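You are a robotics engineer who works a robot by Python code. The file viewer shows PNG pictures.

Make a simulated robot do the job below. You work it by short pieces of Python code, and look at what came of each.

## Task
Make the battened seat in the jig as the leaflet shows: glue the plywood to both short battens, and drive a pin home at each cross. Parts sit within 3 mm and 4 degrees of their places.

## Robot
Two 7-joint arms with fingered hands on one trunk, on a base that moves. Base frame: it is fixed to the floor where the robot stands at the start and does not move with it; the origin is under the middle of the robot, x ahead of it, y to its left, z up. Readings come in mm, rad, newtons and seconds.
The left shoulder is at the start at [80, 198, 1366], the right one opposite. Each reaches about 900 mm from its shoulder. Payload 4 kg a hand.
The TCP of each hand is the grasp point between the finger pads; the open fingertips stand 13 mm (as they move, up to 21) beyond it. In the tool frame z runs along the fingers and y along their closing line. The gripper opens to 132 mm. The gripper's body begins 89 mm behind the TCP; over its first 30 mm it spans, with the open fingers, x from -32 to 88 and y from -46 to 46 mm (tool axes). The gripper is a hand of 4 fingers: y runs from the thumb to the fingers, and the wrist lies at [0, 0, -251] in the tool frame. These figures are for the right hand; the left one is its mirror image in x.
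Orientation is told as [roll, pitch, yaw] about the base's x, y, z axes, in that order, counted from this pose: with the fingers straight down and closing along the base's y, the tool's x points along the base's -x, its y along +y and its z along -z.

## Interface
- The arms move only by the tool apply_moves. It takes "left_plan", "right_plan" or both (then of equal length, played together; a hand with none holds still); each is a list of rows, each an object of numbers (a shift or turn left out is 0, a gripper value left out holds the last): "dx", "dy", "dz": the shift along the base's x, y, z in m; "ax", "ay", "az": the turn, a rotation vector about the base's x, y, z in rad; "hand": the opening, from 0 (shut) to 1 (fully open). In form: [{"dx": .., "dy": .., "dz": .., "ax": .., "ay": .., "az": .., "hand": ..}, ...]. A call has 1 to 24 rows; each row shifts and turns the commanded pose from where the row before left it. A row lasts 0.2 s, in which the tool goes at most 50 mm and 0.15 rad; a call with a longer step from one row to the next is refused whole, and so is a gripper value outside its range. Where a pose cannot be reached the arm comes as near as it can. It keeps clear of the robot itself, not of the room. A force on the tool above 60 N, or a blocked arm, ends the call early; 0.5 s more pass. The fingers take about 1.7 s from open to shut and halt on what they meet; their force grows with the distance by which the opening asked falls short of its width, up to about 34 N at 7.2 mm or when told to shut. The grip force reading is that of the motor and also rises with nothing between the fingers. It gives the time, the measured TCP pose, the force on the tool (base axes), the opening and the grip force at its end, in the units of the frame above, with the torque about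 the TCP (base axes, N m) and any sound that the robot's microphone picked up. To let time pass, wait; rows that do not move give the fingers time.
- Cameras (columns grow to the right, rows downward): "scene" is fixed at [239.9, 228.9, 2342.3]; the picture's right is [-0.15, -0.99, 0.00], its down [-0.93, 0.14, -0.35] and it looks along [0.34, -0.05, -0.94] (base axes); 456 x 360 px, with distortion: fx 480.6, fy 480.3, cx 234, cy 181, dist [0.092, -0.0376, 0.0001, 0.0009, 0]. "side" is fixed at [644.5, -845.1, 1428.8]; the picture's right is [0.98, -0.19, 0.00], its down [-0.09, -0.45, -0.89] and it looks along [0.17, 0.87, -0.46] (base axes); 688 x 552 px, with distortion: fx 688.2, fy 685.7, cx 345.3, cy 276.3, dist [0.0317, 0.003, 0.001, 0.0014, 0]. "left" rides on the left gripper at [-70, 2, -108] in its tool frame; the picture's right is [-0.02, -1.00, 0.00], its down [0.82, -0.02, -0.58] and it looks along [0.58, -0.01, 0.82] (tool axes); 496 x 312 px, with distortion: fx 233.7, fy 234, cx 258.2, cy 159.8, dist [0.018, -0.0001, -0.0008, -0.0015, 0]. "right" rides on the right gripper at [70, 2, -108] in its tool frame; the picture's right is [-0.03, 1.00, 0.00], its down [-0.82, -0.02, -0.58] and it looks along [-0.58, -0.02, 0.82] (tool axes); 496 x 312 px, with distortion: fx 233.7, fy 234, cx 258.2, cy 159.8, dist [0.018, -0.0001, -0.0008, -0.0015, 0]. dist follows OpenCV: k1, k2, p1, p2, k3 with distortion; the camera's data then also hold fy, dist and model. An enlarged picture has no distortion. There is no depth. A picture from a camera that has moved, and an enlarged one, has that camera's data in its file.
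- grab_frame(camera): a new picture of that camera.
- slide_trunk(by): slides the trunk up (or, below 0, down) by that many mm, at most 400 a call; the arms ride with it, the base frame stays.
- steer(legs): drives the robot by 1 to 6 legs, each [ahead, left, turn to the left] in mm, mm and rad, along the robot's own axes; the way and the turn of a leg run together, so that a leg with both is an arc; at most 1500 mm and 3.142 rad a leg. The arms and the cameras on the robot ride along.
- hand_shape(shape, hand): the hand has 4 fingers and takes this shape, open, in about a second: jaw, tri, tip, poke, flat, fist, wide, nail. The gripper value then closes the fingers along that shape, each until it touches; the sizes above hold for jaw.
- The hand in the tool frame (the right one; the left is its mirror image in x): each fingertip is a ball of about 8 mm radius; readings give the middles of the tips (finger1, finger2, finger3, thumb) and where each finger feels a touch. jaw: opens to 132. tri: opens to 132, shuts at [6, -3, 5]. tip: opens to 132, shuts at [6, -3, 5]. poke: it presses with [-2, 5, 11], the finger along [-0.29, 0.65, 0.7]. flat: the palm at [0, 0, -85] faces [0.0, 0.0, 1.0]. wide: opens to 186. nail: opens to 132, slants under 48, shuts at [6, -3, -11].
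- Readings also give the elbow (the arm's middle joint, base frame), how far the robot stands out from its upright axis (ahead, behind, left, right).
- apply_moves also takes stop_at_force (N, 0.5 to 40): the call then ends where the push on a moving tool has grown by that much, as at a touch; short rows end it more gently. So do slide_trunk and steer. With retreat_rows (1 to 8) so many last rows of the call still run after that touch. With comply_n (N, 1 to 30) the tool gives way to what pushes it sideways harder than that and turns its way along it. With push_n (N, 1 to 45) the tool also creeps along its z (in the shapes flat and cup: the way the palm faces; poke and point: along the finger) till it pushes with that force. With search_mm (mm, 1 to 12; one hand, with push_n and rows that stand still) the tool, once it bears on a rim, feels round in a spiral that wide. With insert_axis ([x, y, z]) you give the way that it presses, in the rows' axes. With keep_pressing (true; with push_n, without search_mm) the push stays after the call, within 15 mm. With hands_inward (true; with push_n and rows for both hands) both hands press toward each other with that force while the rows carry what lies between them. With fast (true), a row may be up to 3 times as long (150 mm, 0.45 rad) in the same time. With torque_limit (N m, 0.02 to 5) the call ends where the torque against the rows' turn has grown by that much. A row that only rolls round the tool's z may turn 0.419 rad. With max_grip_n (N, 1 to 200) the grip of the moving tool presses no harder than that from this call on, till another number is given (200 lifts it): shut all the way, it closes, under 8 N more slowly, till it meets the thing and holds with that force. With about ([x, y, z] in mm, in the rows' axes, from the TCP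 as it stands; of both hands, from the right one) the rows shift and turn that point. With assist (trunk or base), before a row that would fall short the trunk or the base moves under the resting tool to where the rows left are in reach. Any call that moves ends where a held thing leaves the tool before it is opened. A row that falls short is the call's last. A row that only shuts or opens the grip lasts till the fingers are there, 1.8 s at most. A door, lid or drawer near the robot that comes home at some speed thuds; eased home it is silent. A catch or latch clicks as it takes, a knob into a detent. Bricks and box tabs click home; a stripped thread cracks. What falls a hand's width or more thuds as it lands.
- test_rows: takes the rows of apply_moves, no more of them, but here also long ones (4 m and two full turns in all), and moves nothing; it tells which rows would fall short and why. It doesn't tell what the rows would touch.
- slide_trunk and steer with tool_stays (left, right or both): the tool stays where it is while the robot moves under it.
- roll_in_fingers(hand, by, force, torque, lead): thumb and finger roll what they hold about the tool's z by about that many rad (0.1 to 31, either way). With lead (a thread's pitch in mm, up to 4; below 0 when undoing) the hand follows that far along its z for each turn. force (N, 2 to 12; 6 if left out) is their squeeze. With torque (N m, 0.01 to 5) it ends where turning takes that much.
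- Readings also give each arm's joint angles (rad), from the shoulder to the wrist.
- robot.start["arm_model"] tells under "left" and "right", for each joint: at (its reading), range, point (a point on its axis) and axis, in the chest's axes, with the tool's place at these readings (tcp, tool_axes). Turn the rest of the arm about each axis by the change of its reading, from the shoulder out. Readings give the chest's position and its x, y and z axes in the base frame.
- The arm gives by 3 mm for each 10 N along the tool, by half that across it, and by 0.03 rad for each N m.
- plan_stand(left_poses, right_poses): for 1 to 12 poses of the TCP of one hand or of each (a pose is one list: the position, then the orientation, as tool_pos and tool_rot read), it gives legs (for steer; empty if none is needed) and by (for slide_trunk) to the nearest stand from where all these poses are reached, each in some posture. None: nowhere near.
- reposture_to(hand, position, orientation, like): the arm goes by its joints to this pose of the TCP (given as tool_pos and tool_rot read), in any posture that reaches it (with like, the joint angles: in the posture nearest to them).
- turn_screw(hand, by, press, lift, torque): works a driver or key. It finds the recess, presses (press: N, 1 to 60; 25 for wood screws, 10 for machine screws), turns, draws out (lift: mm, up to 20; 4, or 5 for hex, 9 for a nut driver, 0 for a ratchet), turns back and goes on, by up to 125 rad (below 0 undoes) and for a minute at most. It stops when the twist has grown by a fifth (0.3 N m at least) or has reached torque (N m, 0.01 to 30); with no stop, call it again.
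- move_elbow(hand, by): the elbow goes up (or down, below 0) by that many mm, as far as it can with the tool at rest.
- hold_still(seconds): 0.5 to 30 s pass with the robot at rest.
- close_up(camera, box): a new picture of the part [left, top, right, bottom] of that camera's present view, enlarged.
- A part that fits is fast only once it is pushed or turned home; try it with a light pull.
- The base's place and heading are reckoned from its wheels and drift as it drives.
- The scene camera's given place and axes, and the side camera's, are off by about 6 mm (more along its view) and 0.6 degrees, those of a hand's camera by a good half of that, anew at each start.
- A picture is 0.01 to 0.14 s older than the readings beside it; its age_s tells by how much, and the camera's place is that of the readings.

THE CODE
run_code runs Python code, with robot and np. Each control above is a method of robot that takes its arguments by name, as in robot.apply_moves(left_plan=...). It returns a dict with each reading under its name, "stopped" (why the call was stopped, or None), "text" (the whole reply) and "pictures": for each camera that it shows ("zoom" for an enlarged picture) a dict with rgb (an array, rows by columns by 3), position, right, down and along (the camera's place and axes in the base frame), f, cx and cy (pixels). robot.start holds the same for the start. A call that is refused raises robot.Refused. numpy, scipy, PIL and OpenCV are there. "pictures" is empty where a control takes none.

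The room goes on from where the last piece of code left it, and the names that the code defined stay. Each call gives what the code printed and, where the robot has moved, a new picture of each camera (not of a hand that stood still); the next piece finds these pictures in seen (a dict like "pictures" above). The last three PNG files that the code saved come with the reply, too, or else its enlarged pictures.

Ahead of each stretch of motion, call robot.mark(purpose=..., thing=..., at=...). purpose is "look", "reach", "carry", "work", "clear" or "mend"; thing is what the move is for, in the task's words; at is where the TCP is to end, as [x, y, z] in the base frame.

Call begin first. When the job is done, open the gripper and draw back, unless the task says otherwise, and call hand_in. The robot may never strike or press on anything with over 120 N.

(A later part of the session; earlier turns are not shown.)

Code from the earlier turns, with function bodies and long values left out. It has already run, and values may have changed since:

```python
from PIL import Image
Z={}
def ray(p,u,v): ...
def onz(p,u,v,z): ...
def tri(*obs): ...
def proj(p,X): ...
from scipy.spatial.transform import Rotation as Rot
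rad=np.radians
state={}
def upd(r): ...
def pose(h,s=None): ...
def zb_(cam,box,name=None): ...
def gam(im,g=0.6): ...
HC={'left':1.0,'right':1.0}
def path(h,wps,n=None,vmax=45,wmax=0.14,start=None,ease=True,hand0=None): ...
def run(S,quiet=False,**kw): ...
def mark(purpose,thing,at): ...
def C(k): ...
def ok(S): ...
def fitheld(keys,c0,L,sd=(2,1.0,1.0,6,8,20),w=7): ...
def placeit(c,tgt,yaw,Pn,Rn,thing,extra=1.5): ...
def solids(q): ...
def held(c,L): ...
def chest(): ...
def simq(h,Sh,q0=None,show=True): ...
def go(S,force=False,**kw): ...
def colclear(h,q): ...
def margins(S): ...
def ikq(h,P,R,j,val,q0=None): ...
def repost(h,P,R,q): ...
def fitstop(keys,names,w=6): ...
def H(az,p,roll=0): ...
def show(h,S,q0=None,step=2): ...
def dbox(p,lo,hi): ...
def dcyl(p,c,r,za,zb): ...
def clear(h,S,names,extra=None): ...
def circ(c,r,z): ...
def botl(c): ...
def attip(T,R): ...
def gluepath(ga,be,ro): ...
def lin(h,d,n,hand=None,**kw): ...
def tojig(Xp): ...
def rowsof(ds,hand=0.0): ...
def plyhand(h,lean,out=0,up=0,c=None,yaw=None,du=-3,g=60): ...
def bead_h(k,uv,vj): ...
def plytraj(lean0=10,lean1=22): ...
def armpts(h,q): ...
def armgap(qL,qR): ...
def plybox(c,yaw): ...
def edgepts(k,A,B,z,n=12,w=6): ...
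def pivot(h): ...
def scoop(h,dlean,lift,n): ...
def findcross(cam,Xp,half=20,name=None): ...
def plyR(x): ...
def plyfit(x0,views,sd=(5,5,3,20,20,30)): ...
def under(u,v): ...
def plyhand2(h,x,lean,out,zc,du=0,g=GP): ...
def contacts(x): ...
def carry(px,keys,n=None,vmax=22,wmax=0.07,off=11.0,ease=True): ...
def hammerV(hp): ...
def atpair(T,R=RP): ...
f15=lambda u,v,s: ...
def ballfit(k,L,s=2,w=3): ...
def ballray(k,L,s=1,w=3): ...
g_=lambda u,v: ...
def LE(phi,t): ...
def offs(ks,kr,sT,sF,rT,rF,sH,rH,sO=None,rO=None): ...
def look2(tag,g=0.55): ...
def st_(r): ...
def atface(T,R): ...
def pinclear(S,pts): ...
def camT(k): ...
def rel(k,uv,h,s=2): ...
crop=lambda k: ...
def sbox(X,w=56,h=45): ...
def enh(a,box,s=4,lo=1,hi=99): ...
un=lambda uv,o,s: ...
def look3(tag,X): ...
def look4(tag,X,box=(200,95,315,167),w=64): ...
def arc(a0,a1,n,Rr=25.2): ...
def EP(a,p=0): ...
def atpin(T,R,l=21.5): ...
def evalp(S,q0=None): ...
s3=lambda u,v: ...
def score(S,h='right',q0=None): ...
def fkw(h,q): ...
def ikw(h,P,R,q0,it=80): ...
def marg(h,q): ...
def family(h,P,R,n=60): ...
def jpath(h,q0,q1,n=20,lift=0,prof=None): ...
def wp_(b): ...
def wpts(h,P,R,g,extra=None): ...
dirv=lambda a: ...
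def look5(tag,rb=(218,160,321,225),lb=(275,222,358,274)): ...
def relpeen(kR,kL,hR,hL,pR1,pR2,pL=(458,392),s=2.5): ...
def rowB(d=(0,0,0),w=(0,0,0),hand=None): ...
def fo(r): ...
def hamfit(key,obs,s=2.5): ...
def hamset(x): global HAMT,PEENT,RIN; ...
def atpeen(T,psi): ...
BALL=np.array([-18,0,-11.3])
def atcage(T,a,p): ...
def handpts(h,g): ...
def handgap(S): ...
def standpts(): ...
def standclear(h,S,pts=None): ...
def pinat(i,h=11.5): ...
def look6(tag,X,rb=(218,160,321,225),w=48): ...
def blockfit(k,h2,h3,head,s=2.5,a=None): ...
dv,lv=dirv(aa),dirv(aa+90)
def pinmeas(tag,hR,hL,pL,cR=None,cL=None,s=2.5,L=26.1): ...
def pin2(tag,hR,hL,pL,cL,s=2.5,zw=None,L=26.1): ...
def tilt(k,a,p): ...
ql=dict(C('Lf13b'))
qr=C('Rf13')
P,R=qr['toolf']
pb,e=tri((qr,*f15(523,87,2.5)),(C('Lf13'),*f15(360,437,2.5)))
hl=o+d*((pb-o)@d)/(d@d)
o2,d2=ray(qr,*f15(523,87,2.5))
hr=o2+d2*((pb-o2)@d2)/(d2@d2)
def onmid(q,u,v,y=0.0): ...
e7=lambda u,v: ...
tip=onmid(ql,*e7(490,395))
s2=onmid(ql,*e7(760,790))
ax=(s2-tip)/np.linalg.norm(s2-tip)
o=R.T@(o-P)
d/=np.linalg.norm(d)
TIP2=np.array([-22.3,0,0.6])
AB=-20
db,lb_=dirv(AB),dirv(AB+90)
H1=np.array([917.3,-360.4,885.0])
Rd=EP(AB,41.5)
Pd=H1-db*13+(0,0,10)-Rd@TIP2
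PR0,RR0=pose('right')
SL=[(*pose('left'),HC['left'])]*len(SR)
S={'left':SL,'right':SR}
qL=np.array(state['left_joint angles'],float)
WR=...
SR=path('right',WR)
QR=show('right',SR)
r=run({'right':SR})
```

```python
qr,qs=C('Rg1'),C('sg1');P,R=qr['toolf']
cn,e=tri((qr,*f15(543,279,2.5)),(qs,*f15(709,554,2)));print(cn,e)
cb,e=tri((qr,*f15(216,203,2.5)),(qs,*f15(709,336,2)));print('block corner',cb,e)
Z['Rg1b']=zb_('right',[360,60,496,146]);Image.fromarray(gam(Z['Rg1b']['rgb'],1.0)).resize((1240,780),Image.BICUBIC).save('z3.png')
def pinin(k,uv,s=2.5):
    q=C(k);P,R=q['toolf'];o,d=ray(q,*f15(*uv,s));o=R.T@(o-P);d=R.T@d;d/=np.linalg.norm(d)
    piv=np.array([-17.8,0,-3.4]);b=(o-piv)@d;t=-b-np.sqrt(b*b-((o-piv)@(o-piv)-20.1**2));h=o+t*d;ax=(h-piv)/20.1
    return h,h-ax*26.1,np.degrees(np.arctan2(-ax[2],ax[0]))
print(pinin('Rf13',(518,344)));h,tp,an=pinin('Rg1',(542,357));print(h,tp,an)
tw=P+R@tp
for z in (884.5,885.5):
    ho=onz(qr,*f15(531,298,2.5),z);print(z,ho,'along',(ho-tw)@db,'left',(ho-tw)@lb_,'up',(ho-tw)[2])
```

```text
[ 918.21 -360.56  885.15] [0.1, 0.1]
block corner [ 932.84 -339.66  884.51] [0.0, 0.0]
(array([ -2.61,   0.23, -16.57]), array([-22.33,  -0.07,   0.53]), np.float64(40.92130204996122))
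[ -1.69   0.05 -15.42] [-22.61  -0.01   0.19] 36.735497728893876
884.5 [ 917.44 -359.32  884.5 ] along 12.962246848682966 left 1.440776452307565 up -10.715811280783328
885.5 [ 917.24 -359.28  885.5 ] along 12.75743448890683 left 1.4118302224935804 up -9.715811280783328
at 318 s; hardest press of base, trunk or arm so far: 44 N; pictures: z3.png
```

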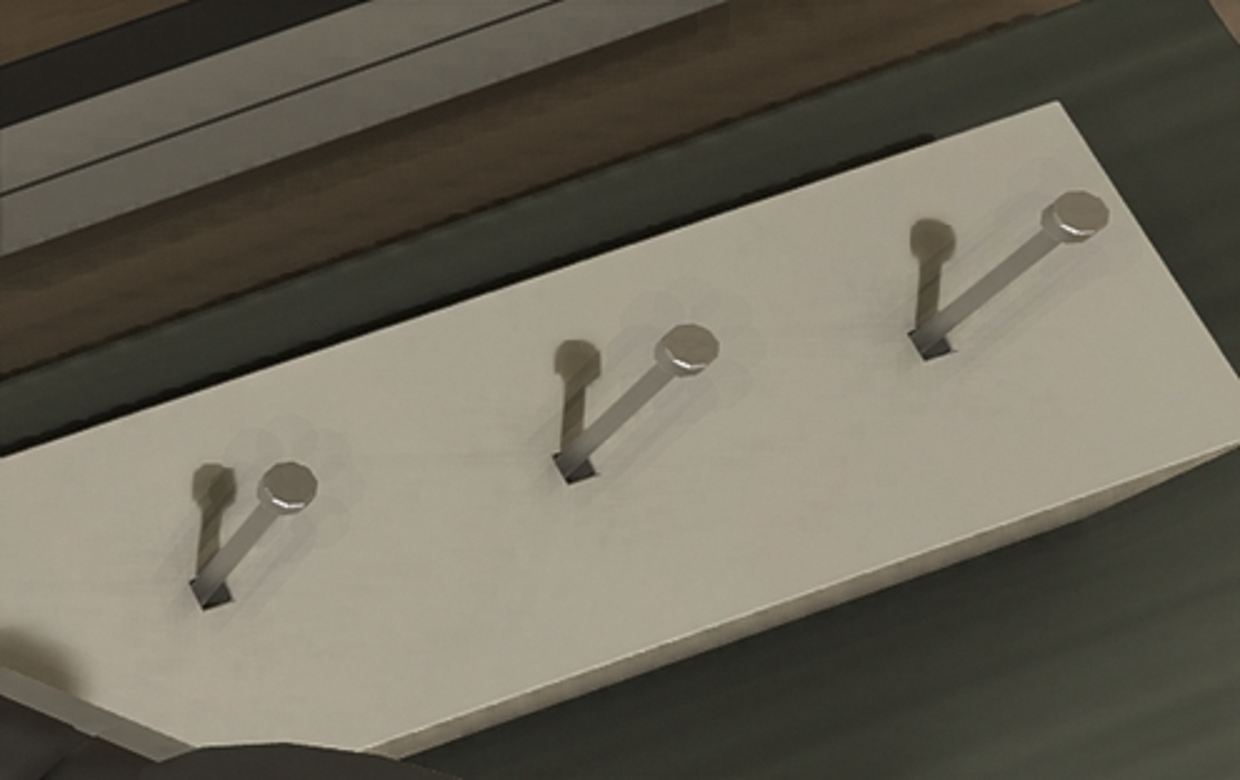

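```python
def holes(kA,uvA,kB,uvB,n):
    z=885.0;qa,qb=C(kA),C(kB)
    A,B=onz(qa,*f15(*uvA,2.5),z),onz(qb,*f15(*uvB,2.5),z);z=qa['position'][2]+(z-qa['position'][2])*30.0*n/np.linalg.norm(A-B)
    return onz(qa,*f15(*uvA,2.5),z),onz(qb,*f15(*uvB,2.5),z)
h1,h6=holes('Rg1',(531,298),'Rg1b',(931,343),5);h4,_=holes('Rg1b',(211,593),'Rg1b',(931,343),2);print(h1,h6,h4)
h4=onz(C('Rg1b'),*f15(211,593,2.5),h1[2]);print(h4-h1,h6-h1)
OFF4,OFF6=h4-h1,h6-h1
Rn=Rot.from_rotvec(-lb_*rad(5.5)).as_matrix()@R
Pn=h1+(0,0,1.7)-Rn@np.array([-22.65,0,0.1]);d=Pn-P;print(d)
w=np.array([0.2,0.35,0.25,0.13,0.07])
mark('mend','pin 2 point over the end hole',Pn)
r=upd(robot.apply_moves(right_plan=[rowB(d*x_,-lb_*rad(5.5)*x_) for x_ in w]));fo(r);st_(r)
look6('g2',H1,rb=(196,135,336,223),w=64)
Z['Rg2b']=zb_('right',[360,85,496,171]);Image.fromarray(gam(Z['Rg2b']['rgb'],1.0)).resize((1240,780),Image.BICUBIC).save('z3.png')
```

```text
[ 917.28 -359.28  885.3 ] [ 912.89 -509.22  885.3 ] [ 914.39 -448.91  885.61]
[ -2.83 -89.83   0.  ] [  -4.39 -149.94    0.  ]
[11.   -2.48 -6.9 ]
left Fmean None F [ 0.2 -0.4 -3.3] T.dv -0.21 T.lv 0.03
right Fmean None F [ 0.  -0.8  0.7] T.dv -0.01 T.lv 0.01
318.8 None []
318.8 gap 0.2 grip 5.1 [[18.2, 6.2, -10.5], [-17.8, 6.8, -10.9], [-18.4, -6.0, -11.3], [18.6, -6.5, -11.8]] [None, [-18.3, 0.7, -3.6], [-17.8, -0.7, -3.7], None]
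[ 929.81 -362.16  905.48]
at 319 s; hardest press of base, trunk or arm so far: 44 N; pictures: scene, right, side, z2.png, z1.png, z3.png
```

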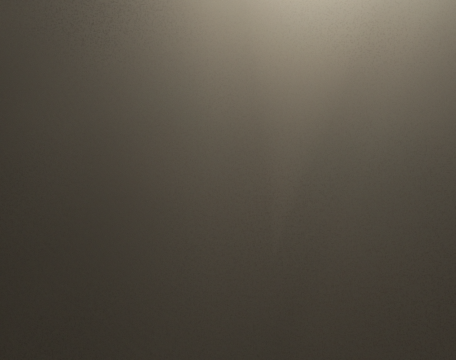

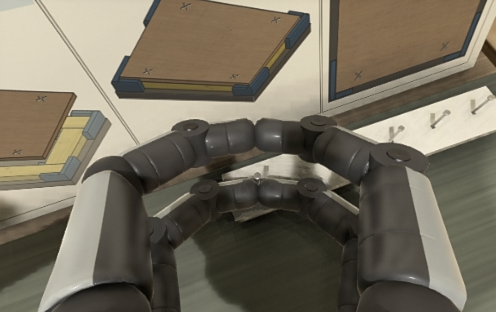

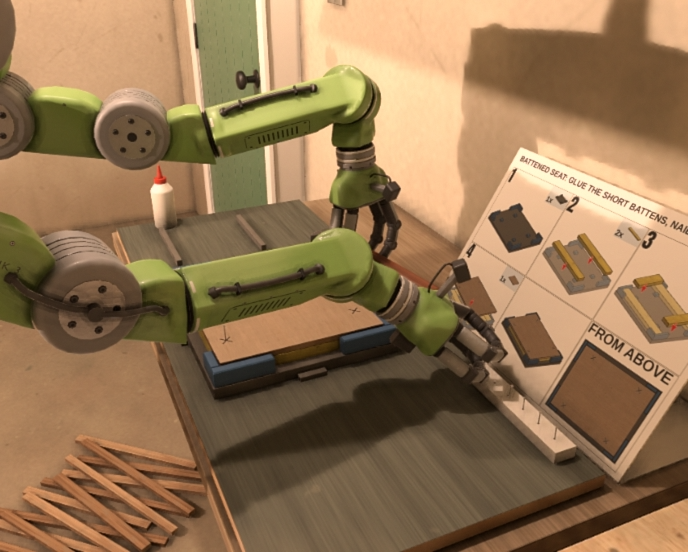

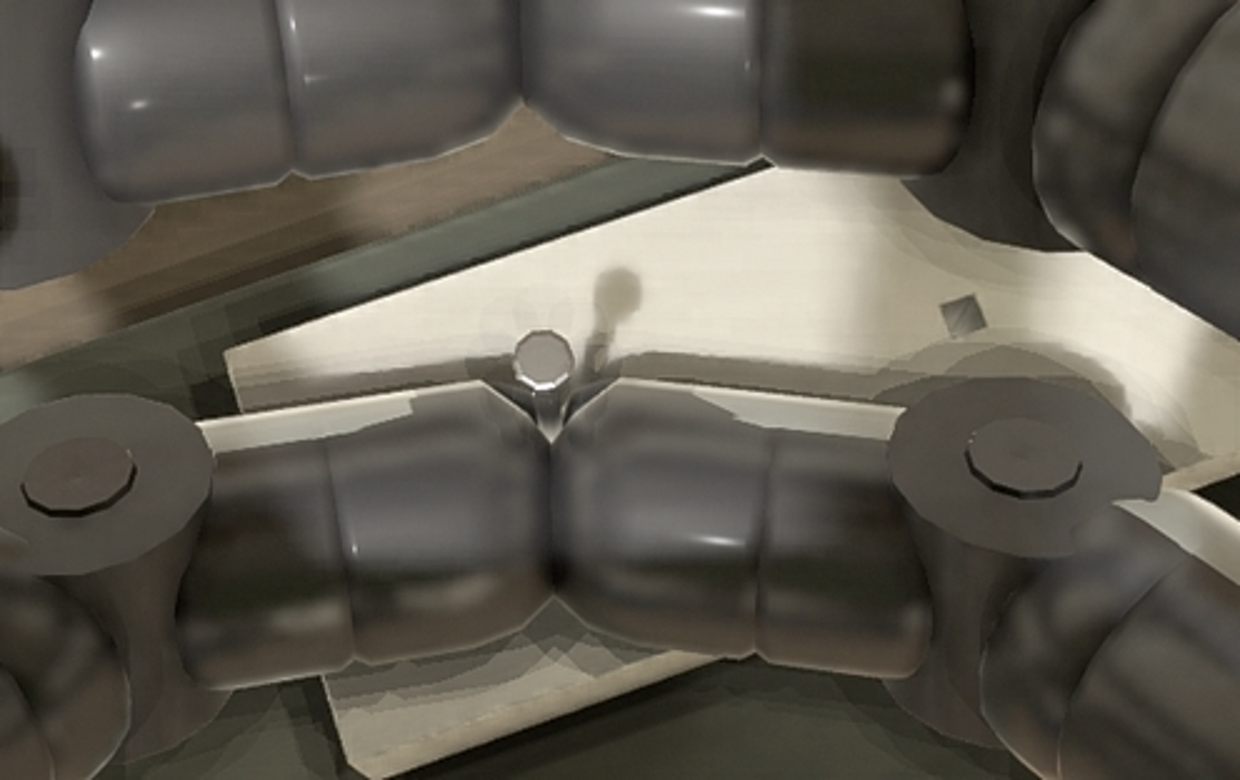

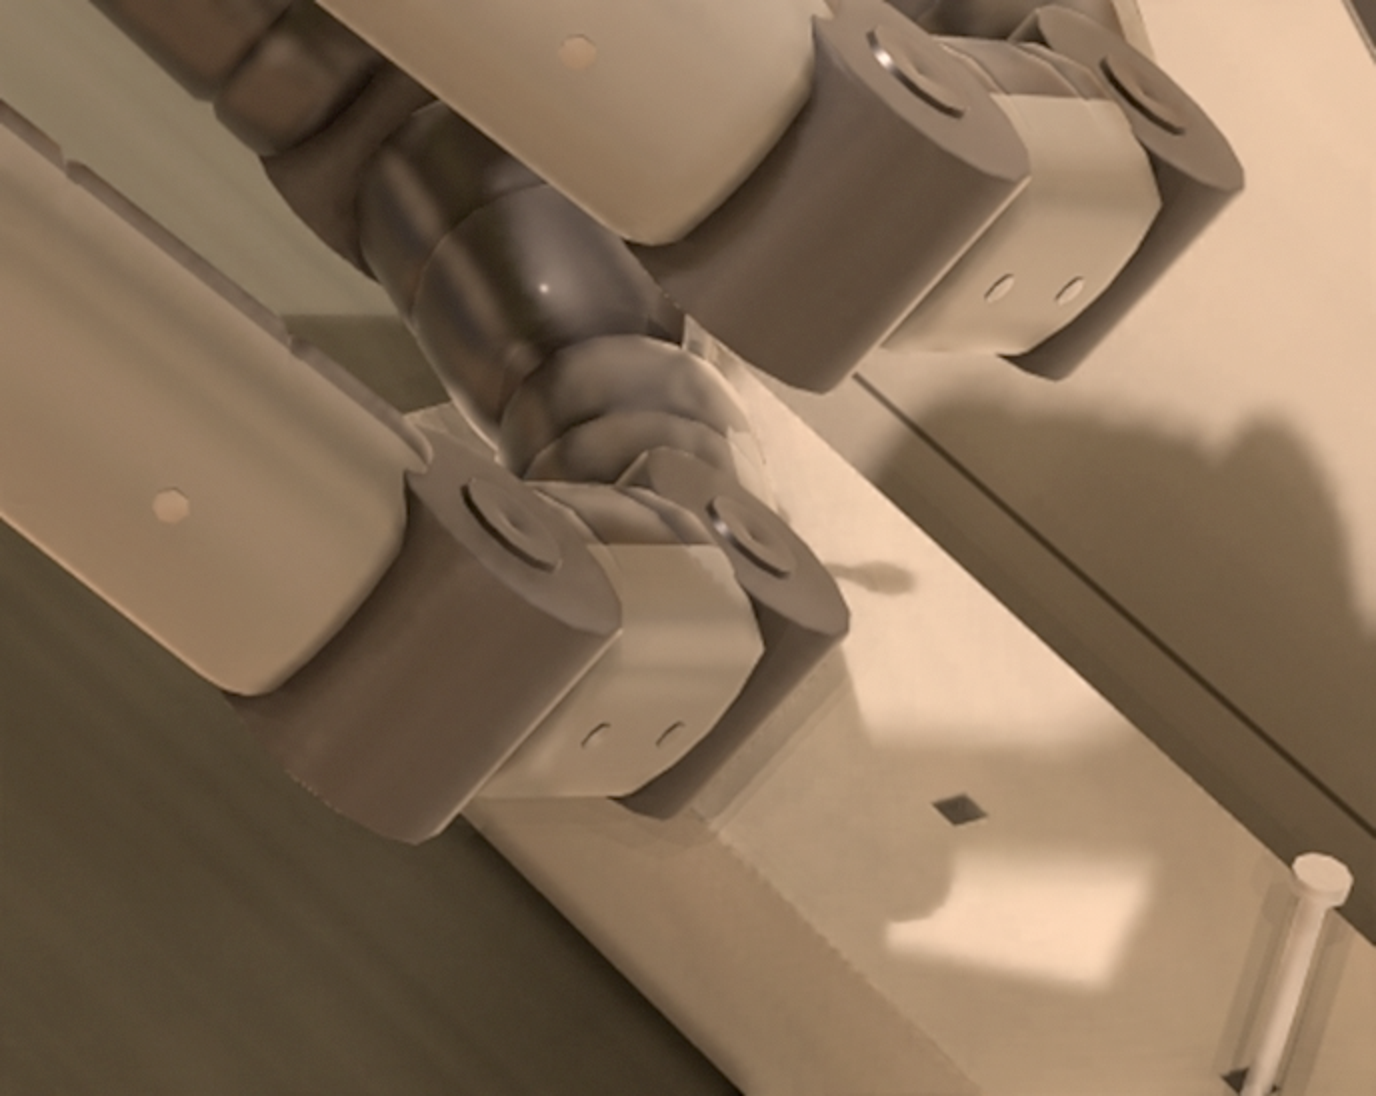

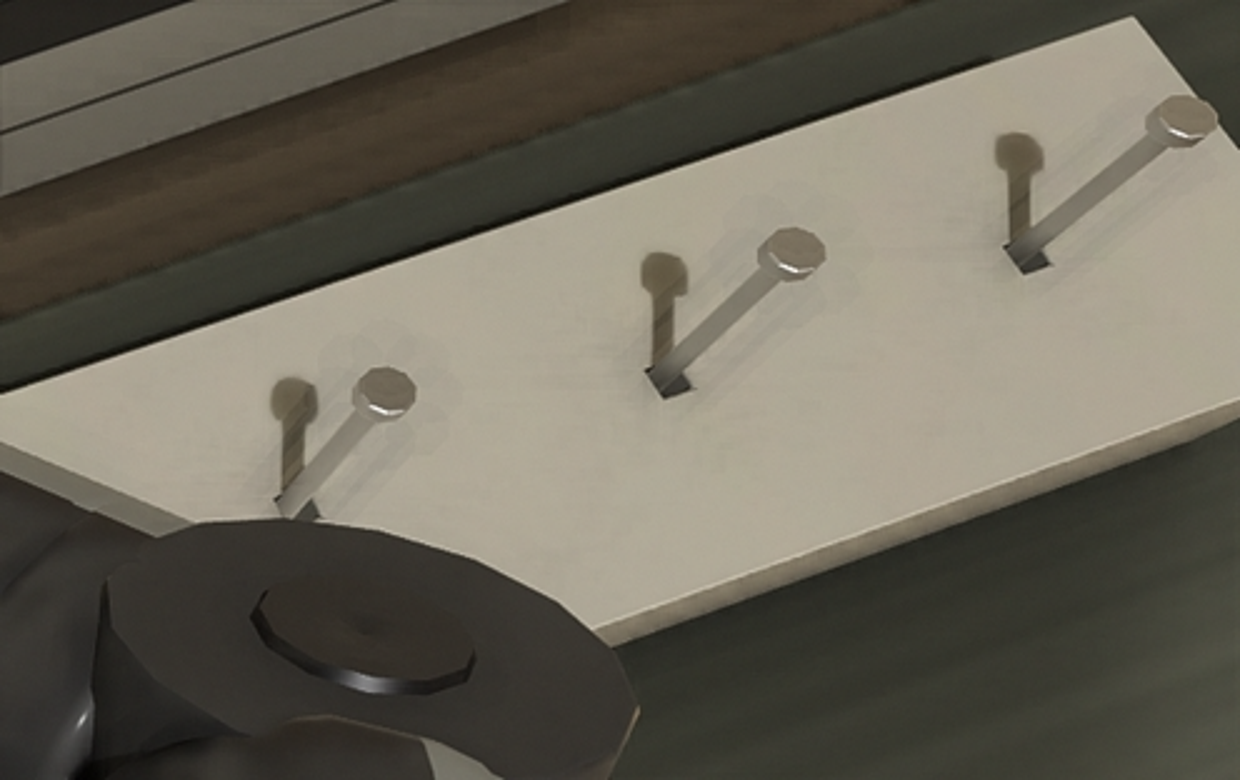

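```python
def hole1(k,kb,u2,u6,uc,uh):
    h2,h6=holes(k,u2,kb,u6,4);a=h2+(h2-h6)/4
    b=onz(C(k),*f15(*uc,2.5),h2[2])+OFFC
    P,R=C(k)['toolf'];h,tp,an=pinin(k,uh);tw=P+R@tp
    for ho in(a,b): print('along %.2f left %.2f up %.2f'%((ho-tw)@db,(ho-tw)@lb_,(ho-tw)[2]))
    print('tilt in cage',round(an,1),'pitch',round(np.degrees(np.arcsin(-R[2,2])),1))
OFFC=h1-onz(C('Rg1'),*f15(216,203,2.5),h1[2])
hole1('Rg2','Rg2b',(963,315),(1029,257),(224,351),(543,357))
```

```text
along 0.38 left -0.66 up -1.78
along 0.37 left -0.86 up -1.78
tilt in cage 36.7 pitch 35.9
at 319 s; hardest press of base, trunk or arm so far: 44 N; pictures: none, as the robot has not moved
```

```python
rows=[rowB(db*0.4-lb_*1.0+(0,0,-0.3)),rowB((0,0,-0.8)),rowB((0,0,-0.9)),rowB((0,0,-0.6)),rowB(),rowB()]
r=upd(robot.apply_moves(right_plan=rows));fo(r);st_(r)
Z['Rg3']=zb_('right',[196,135,336,223]);Image.fromarray(gam(Z['Rg3']['rgb'],1.0)).resize((1240,780),Image.BICUBIC).save('z2.png')
Z['Rg3b']=zb_('right',[360,85,496,171]);Image.fromarray(gam(Z['Rg3b']['rgb'],1.0)).resize((1240,780),Image.BICUBIC).save('z3.png')
```

```text
left Fmean [-0.48 -0.01 -3.12] F [-0.8 -0.  -2.6] T.dv -0.20 T.lv -0.02
right Fmean [-0.19  0.25  0.05] F [0.4 0.3 0.3] T.dv 0.02 T.lv 0.06
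320.1 None []
320.1 gap 0.2 grip 5.0 [[18.2, 6.2, -10.5], [-17.8, 6.8, -10.9], [-18.4, -6.0, -11.3], [18.6, -6.5, -11.8]] [None, [-17.9, 0.6, -4.6], [-18.0, -1.7, -4.0], None]
at 320 s; hardest press of base, trunk or arm so far: 44 N; pictures: scene, side, z2.png, z3.png
```

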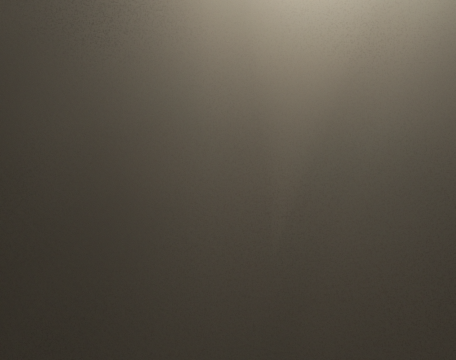

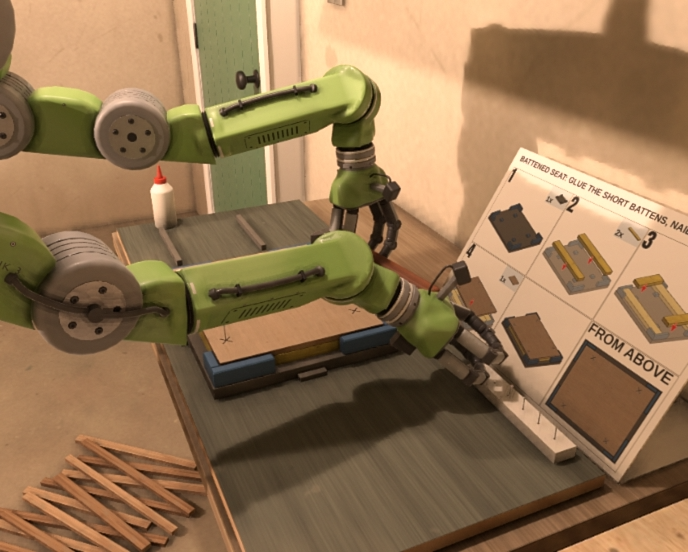

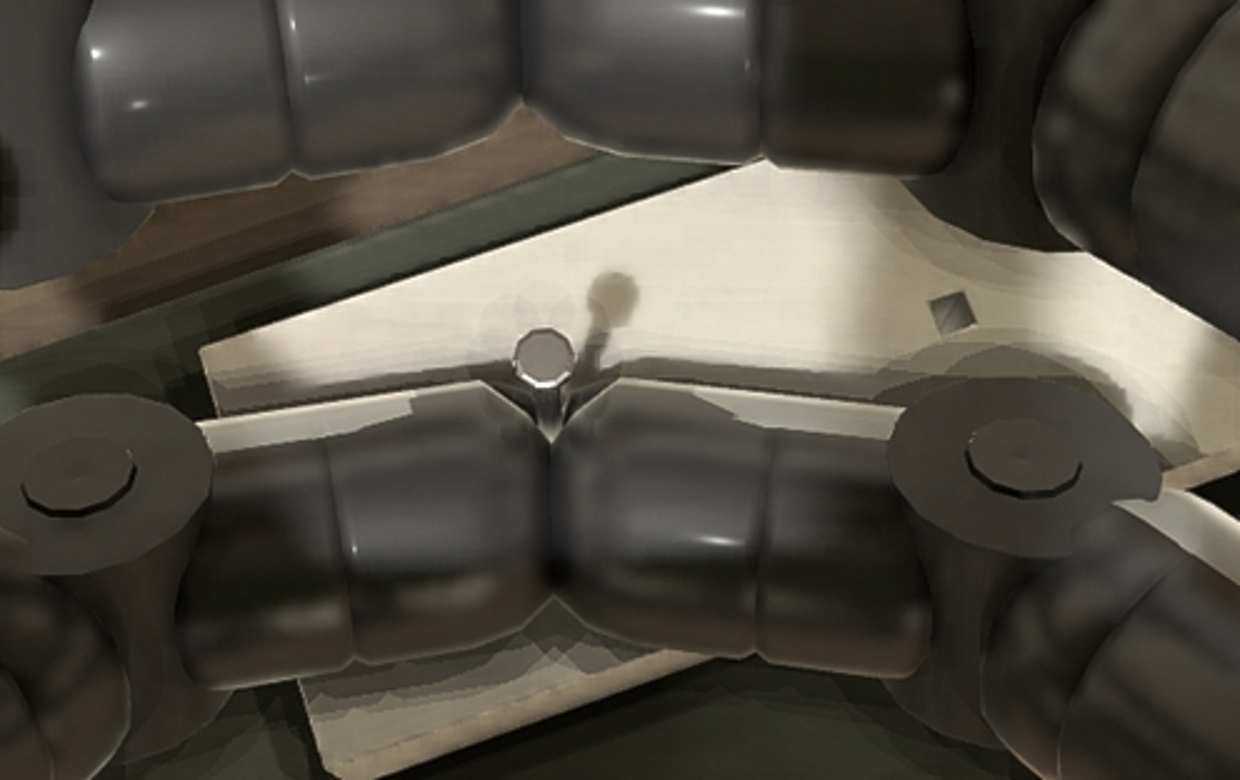

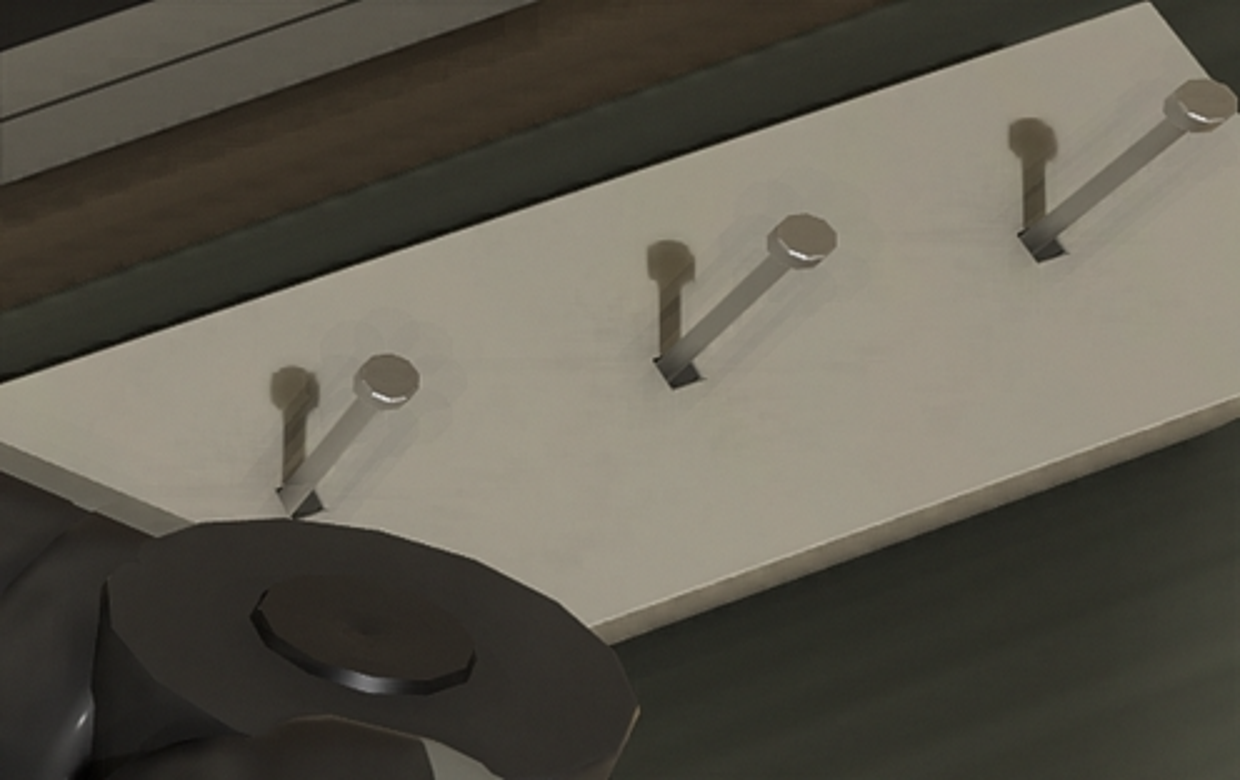

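```python
hole1('Rg3','Rg3b',(951,313),(1043,246),(199,348),(544,355))
```

```text
along -0.19 left 0.64 up 0.83
along -0.11 left 0.41 up 0.83
tilt in cage 36.4 pitch 35.9
at 320 s; hardest press of base, trunk or arm so far: 44 N; pictures: none, as the robot has not moved
```

```python
r=upd(robot.apply_moves(right_plan=[rowB(hand=12/132)]));HC['right']=12/132;fo(r);st_(r)
look6('g4',H1,rb=(196,135,336,223),w=64)
```

```text
left Fmean [-0.11  0.06 -2.58] F [ 0.4 -0.5 -2.6] T.dv -0.16 T.lv -0.03
right Fmean [-0.29 -0.12  0.16] F [0.1 0.2 0.8] T.dv 0.00 T.lv 0.00
321.2 None []
321.2 gap 11.2 grip 0.0 [[17.7, 14.6, -11.3], [-18.1, 14.7, -10.7], [-18.1, -13.9, -10.6], [18.4, -14.1, -11.3]] None
[ 929.71 -363.36  902.47]
at 321 s; hardest press of base, trunk or arm so far: 44 N; pictures: scene, right, side, z2.png, z1.png
```

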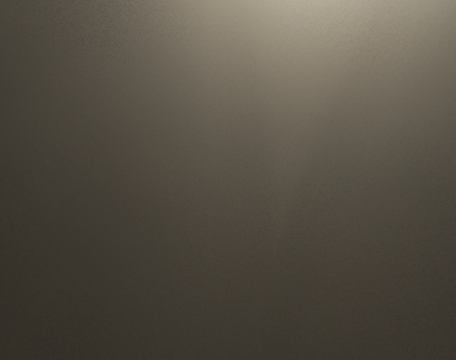

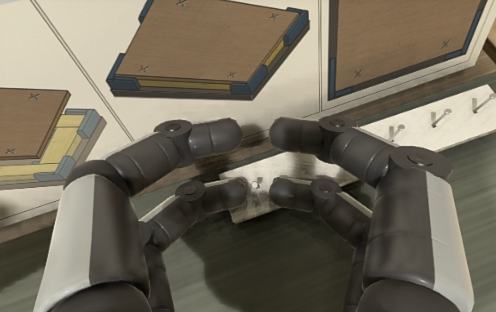

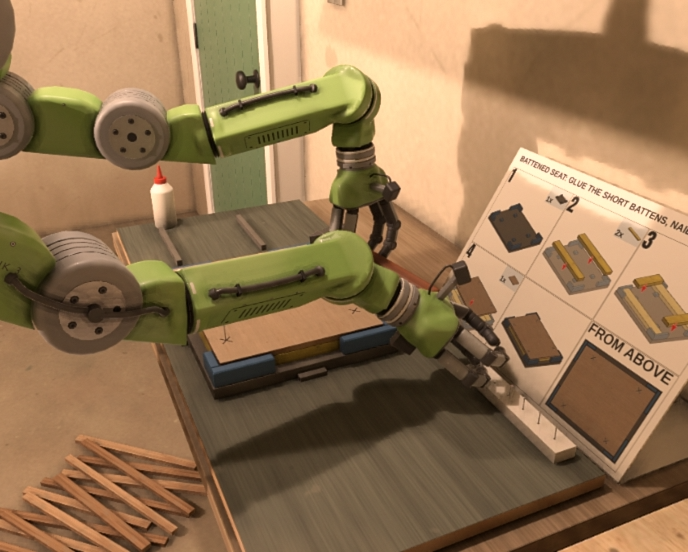

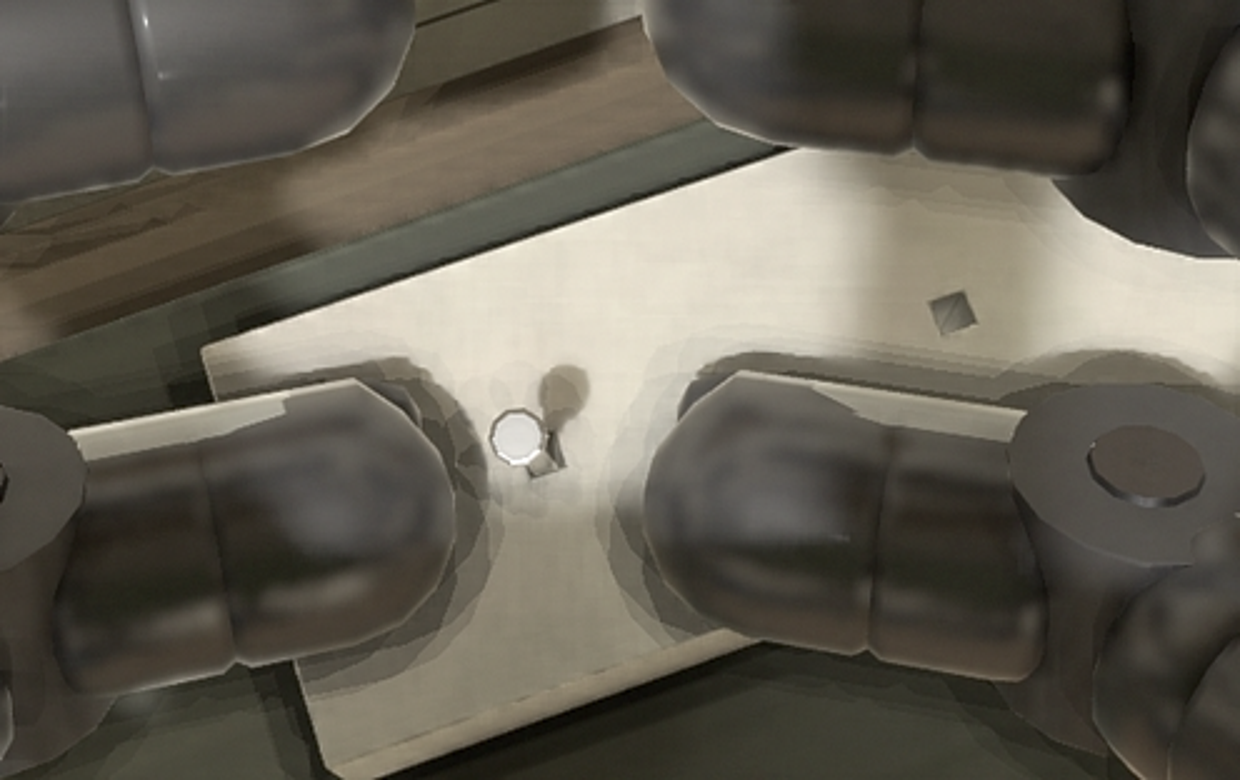

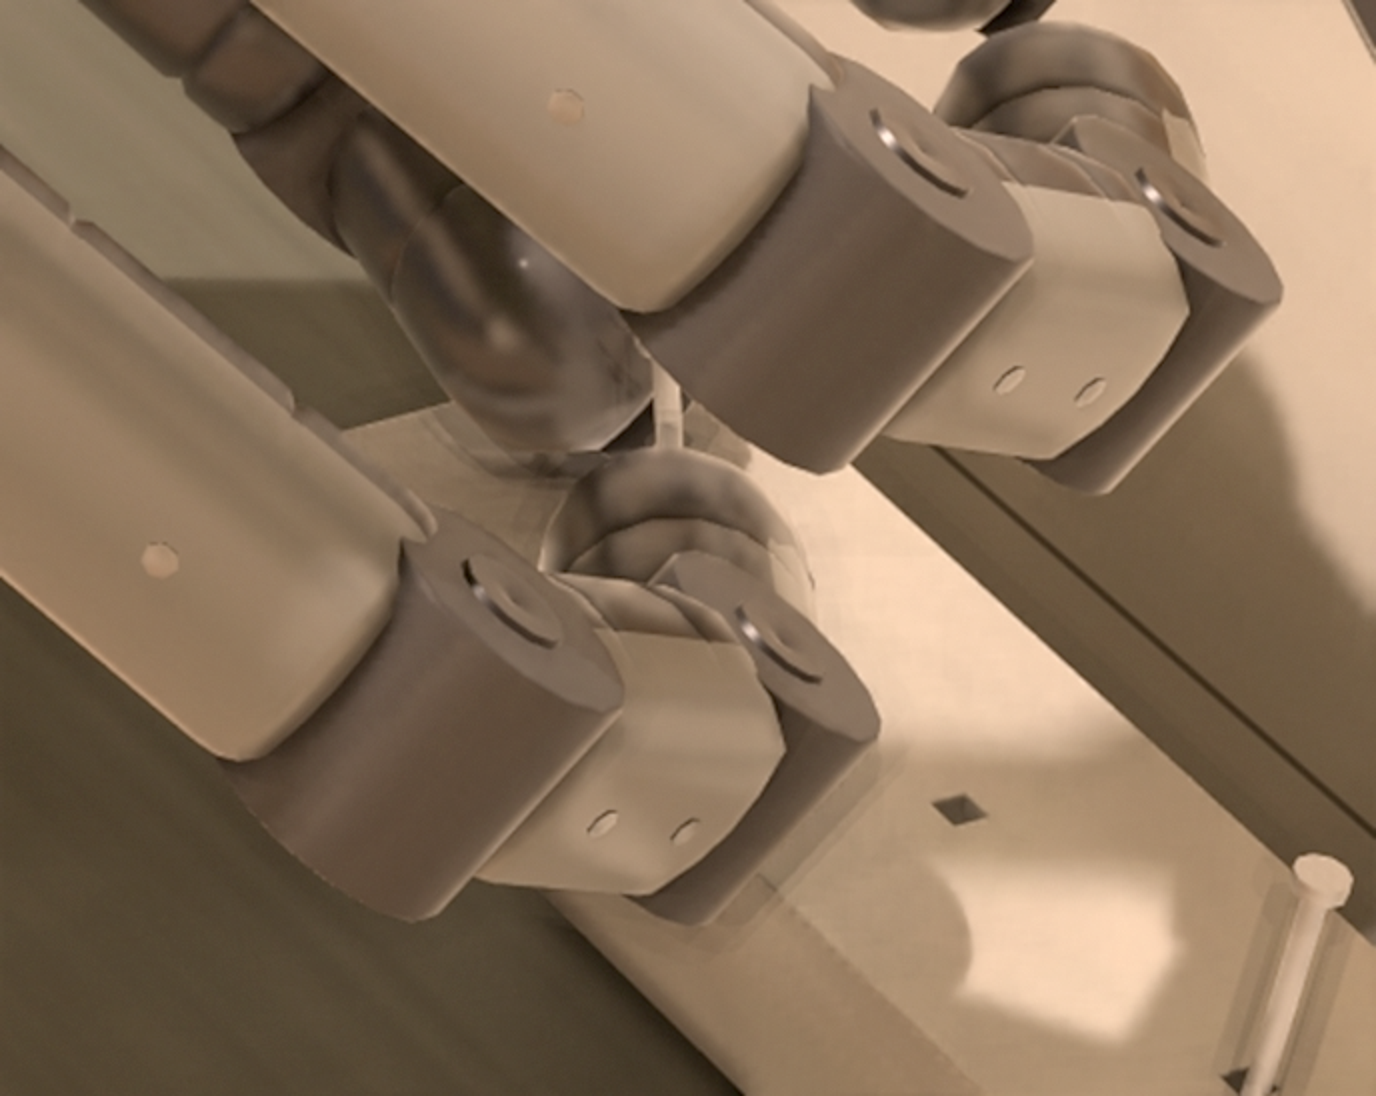

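```python
q=C('Rg4');P,R=q['toolf'];zb=(P+R@pinin('Rg3',(544,355))[1])[2]+0.83;print(zb)
ho=onz(q,*f15(543,455,2.5),zb);hd=onz(q,*f15(517,436,2.5),zb+16.1);print(ho,hd-ho,(hd-ho)@db,(hd-ho)@lb_)
for a,p in((-20,11),(-17,11),(-14,11),(-17,9)):
    T=ho+(hd-ho)*0.3;T[2]=zb+11.3
    Pt,Rt=atcage(T+dirv(a)*0.7,a,p)
    bc0=P+R@BALL;bc1=Pt+Rt@BALL;rv=Rot.from_matrix(Rt@R.T).as_rotvec()
    S=[]
    for t in np.r_[0,np.cumsum([0.06,0.14,0.2,0.22,0.19,0.13,0.06])]:
        Ri=Rot.from_rotvec(rv*t).as_matrix()@R;S.append((bc0+(bc1-bc0)*t+(0,0,2*np.sin(np.pi*min(1,t*1.0))**0.5)-Ri@BALL,Ri,12/132))
    Q=simq('right',S);print(a,p,{k:v[-1] for k,v in clear('right',S,['top','bench','fences','jig']).items()},colclear('right',Q[-1]),np.round(bc1-bc0,1))
```

```text
884.8833132120913
[ 917.19 -358.45  884.88] [-1.84  2.   16.1 ] -2.4089730476199405 1.2532371357966263
right end [-0.24, -0.29, 0.62, 1.03, 1.42, 0.67, -0.08] min [-0.24, -0.42, 0.62, 0.77, 1.42, 0.66, -0.97] max [-0.16, -0.29, 1.13, 1.03, 2.28, 0.83, -0.08] err 0.0
-20 11 {'top': np.int64(8), 'bench': np.int64(8), 'fences': np.int64(10), 'jig': np.int64(1)} 52.3196678831609 [-0.6  1.1  1.7]
right end [-0.2, -0.3, 0.6, 1.07, 1.45, 0.57, -0.07] min [-0.2, -0.43, 0.6, 0.77, 1.45, 0.57, -0.97] max [-0.16, -0.3, 1.13, 1.07, 2.28, 0.83, -0.07] err 0.0
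-17 11 {'top': np.int64(16), 'bench': np.int64(8), 'fences': np.int64(14), 'jig': np.int64(8)} 49.388310501721094 [-0.7  0.8  1.7]
right end [-0.17, -0.31, 0.56, 1.12, 1.49, 0.47, -0.07] min [-0.17, -0.44, 0.56, 0.77, 1.49, 0.47, -0.97] max [-0.16, -0.31, 1.13, 1.12, 2.28, 0.83, -0.07] err 0.001
-14 11 {'top': np.int64(26), 'bench': np.int64(8), 'fences': np.int64(21), 'jig': np.int64(16)} 47.142090672694664 [-0.8  0.5  1.7]
right end [-0.21, -0.28, 0.54, 1.09, 1.35, 0.58, 0.02] min [-0.21, -0.43, 0.54, 0.77, 1.35, 0.58, -0.97] max [-0.16, -0.28, 1.13, 1.09, 2.28, 0.83, 0.02] err 0.0
-17 9 {'top': np.int64(11), 'bench': np.int64(5), 'fences': np.int64(8), 'jig': np.int64(1)} 51.90541667418809 [-0.7  0.8  1.7]
at 321 s; hardest press of base, trunk or arm so far: 44 N; pictures: none, as the robot has not moved
```

```python
AB=-15;PB=11;db,lb_=dirv(AB),dirv(AB+90)
T=ho+lb_*0.3+db*0.5;T[2]=zb+11.3
Pt,Rt=atcage(T,AB,PB)
bc0=P+R@BALL;bc1=Pt+Rt@BALL;rv=Rot.from_matrix(Rt@R.T).as_rotvec();S=[]
for t in np.r_[0,np.cumsum([0.06,0.14,0.2,0.22,0.19,0.13,0.06])]:
    t=min(t,1);Ri=Rot.from_rotvec(rv*t).as_matrix()@R;S.append((bc0+(bc1-bc0)*t+(0,0,2*max(np.sin(np.pi*t),0)**0.5)-Ri@BALL,Ri,12/132))
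print(ok({'right':S}))
mark('reach','pin 2 in its block, new grip under the head',Pt)
r=run({'right':S})
look6('g5',H1,w=56)
```

```text
True
t 323.8 stopped None
right [ 924.73 -361.58  910.8 ] rpy [ -0.34  79.01 164.64] F [ 1.16 -0.29 -0.2 ] T [0.03, -0.01, 0.0] gap 11.3 grip 0.0 q [-0.178, -0.305, 0.569, 1.11, 1.466, 0.501, -0.063]
  > left_touch: [[-18.3, 10.9, 4.2], [17.4, 12.2, 3.6], [18.0, -11.7, 4.1], [-18.6, -13.2, 5.2]]
  > right joints allow a turn about the tool's z of: [3.316, -3.665]
  > hardest press of base, trunk or arm so far: 44 N
  > stops so far: 3
[ 925.01 -361.37  911.32]
at 324 s; hardest press of base, trunk or arm so far: 44 N; pictures: scene, right, side, z2.png, z1.png
```

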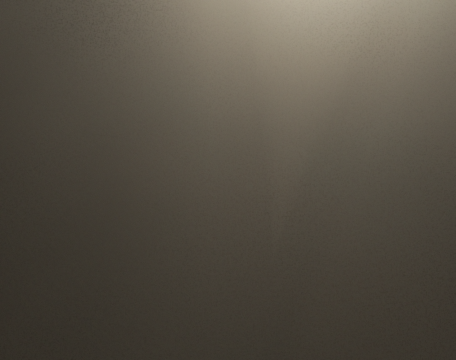

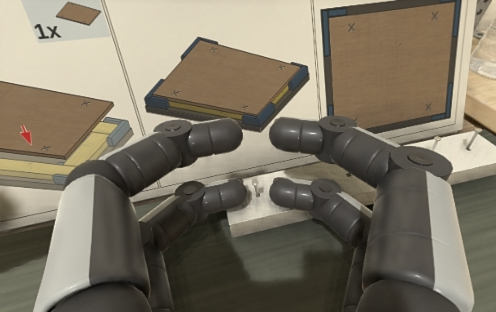

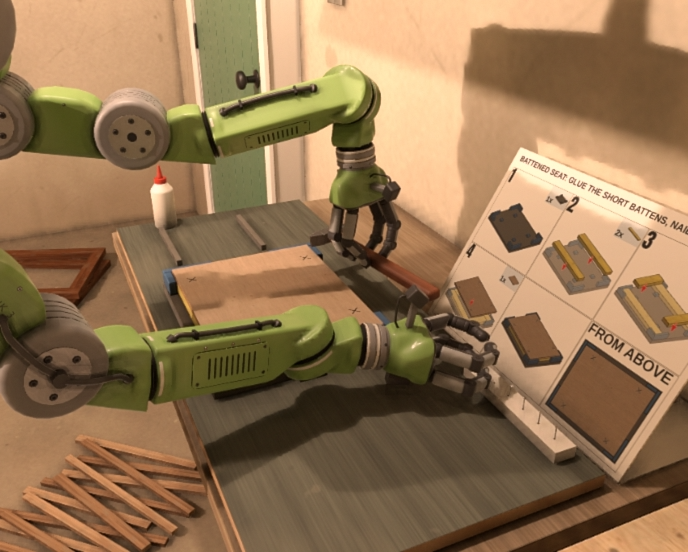

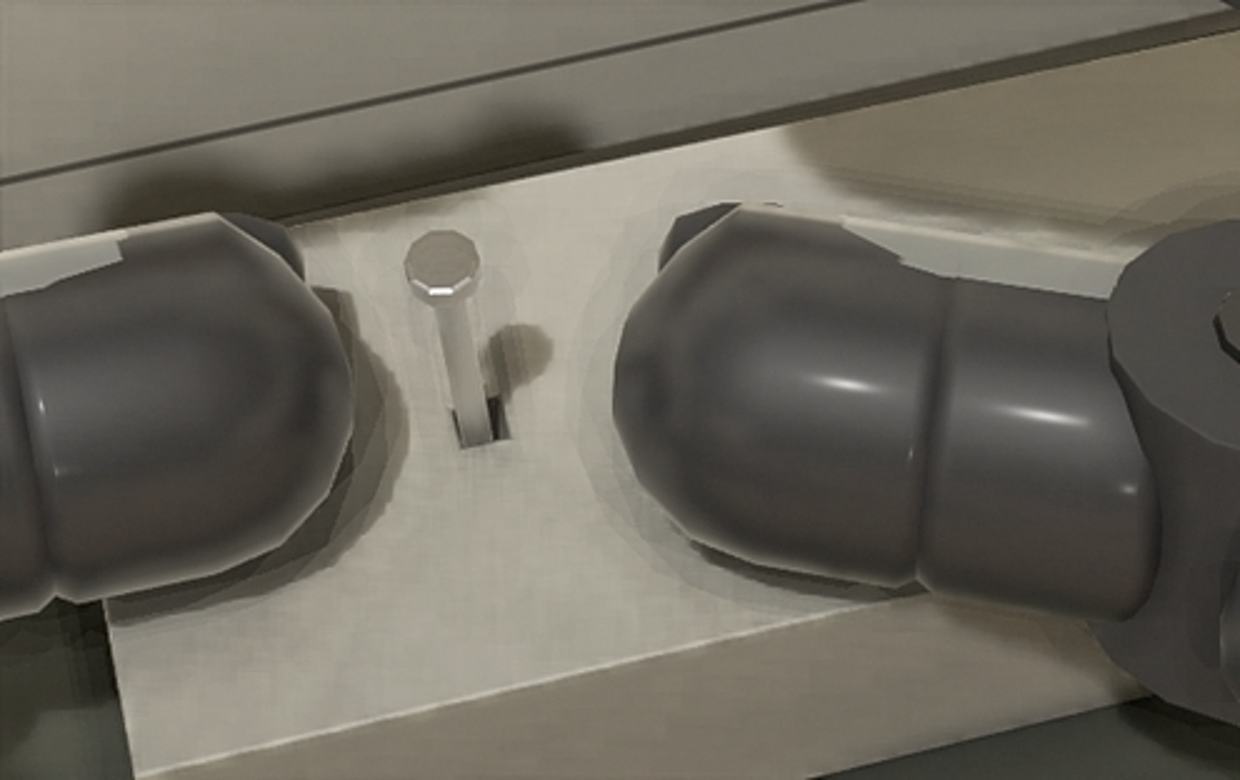

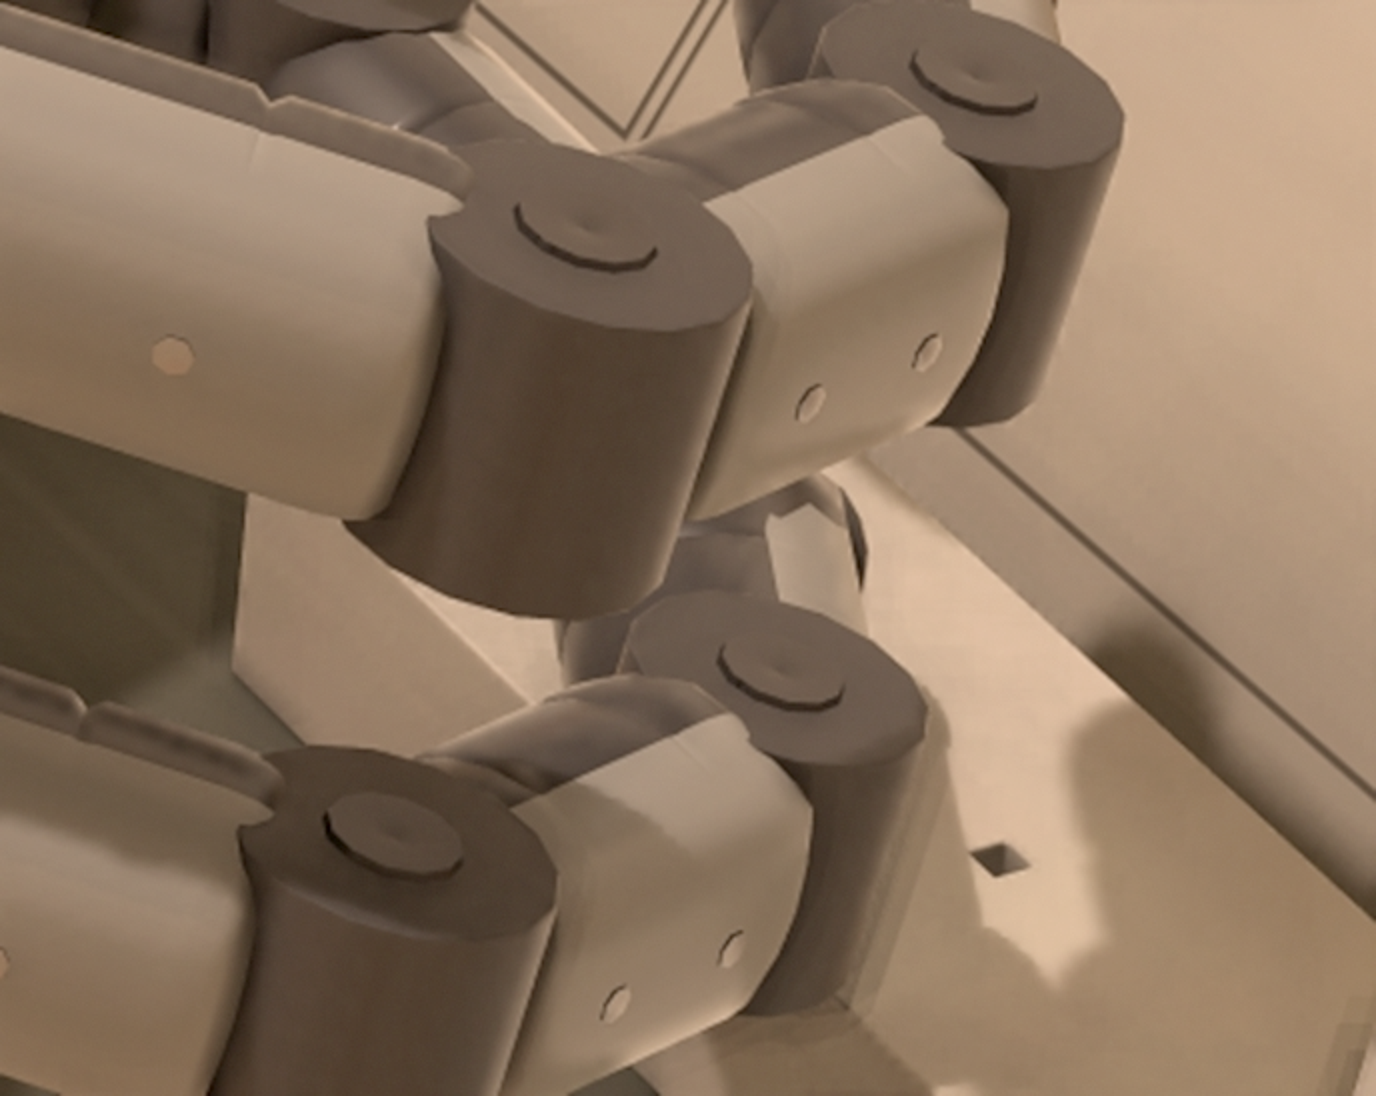

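```python
q=C('Rg5');P,R=q['toolf'];bc=P+R@BALL
lean=hd-ho
def res(z):
    A=onz(q,*f15(480,419,2.5),z);return A,np.array(f15(442,259,2.5))-proj(q,A+lean)
for z in (884,885,886):
    A,e=res(z);print(z,'hc %.2f along %.2f left %.2f'%(bc[2]-z,(A-bc)@db,(A-bc)@lb_),e*2.5)
Z['Rg5b']=zb_('right',[400,110,496,170]);Image.fromarray(gam(Z['Rg5b']['rgb'],1.0)).resize((1240,780),Image.BICUBIC).save('z3.png')
```

```text
884 hc 11.81 along 7.62 left 0.30 [2.19 2.78]
885 hc 10.81 along 6.91 left 0.28 [2.57 4.32]
886 hc 9.81 along 6.20 left 0.26 [2.96 5.89]
at 324 s; hardest press of base, trunk or arm so far: 44 N; pictures: z3.png
```

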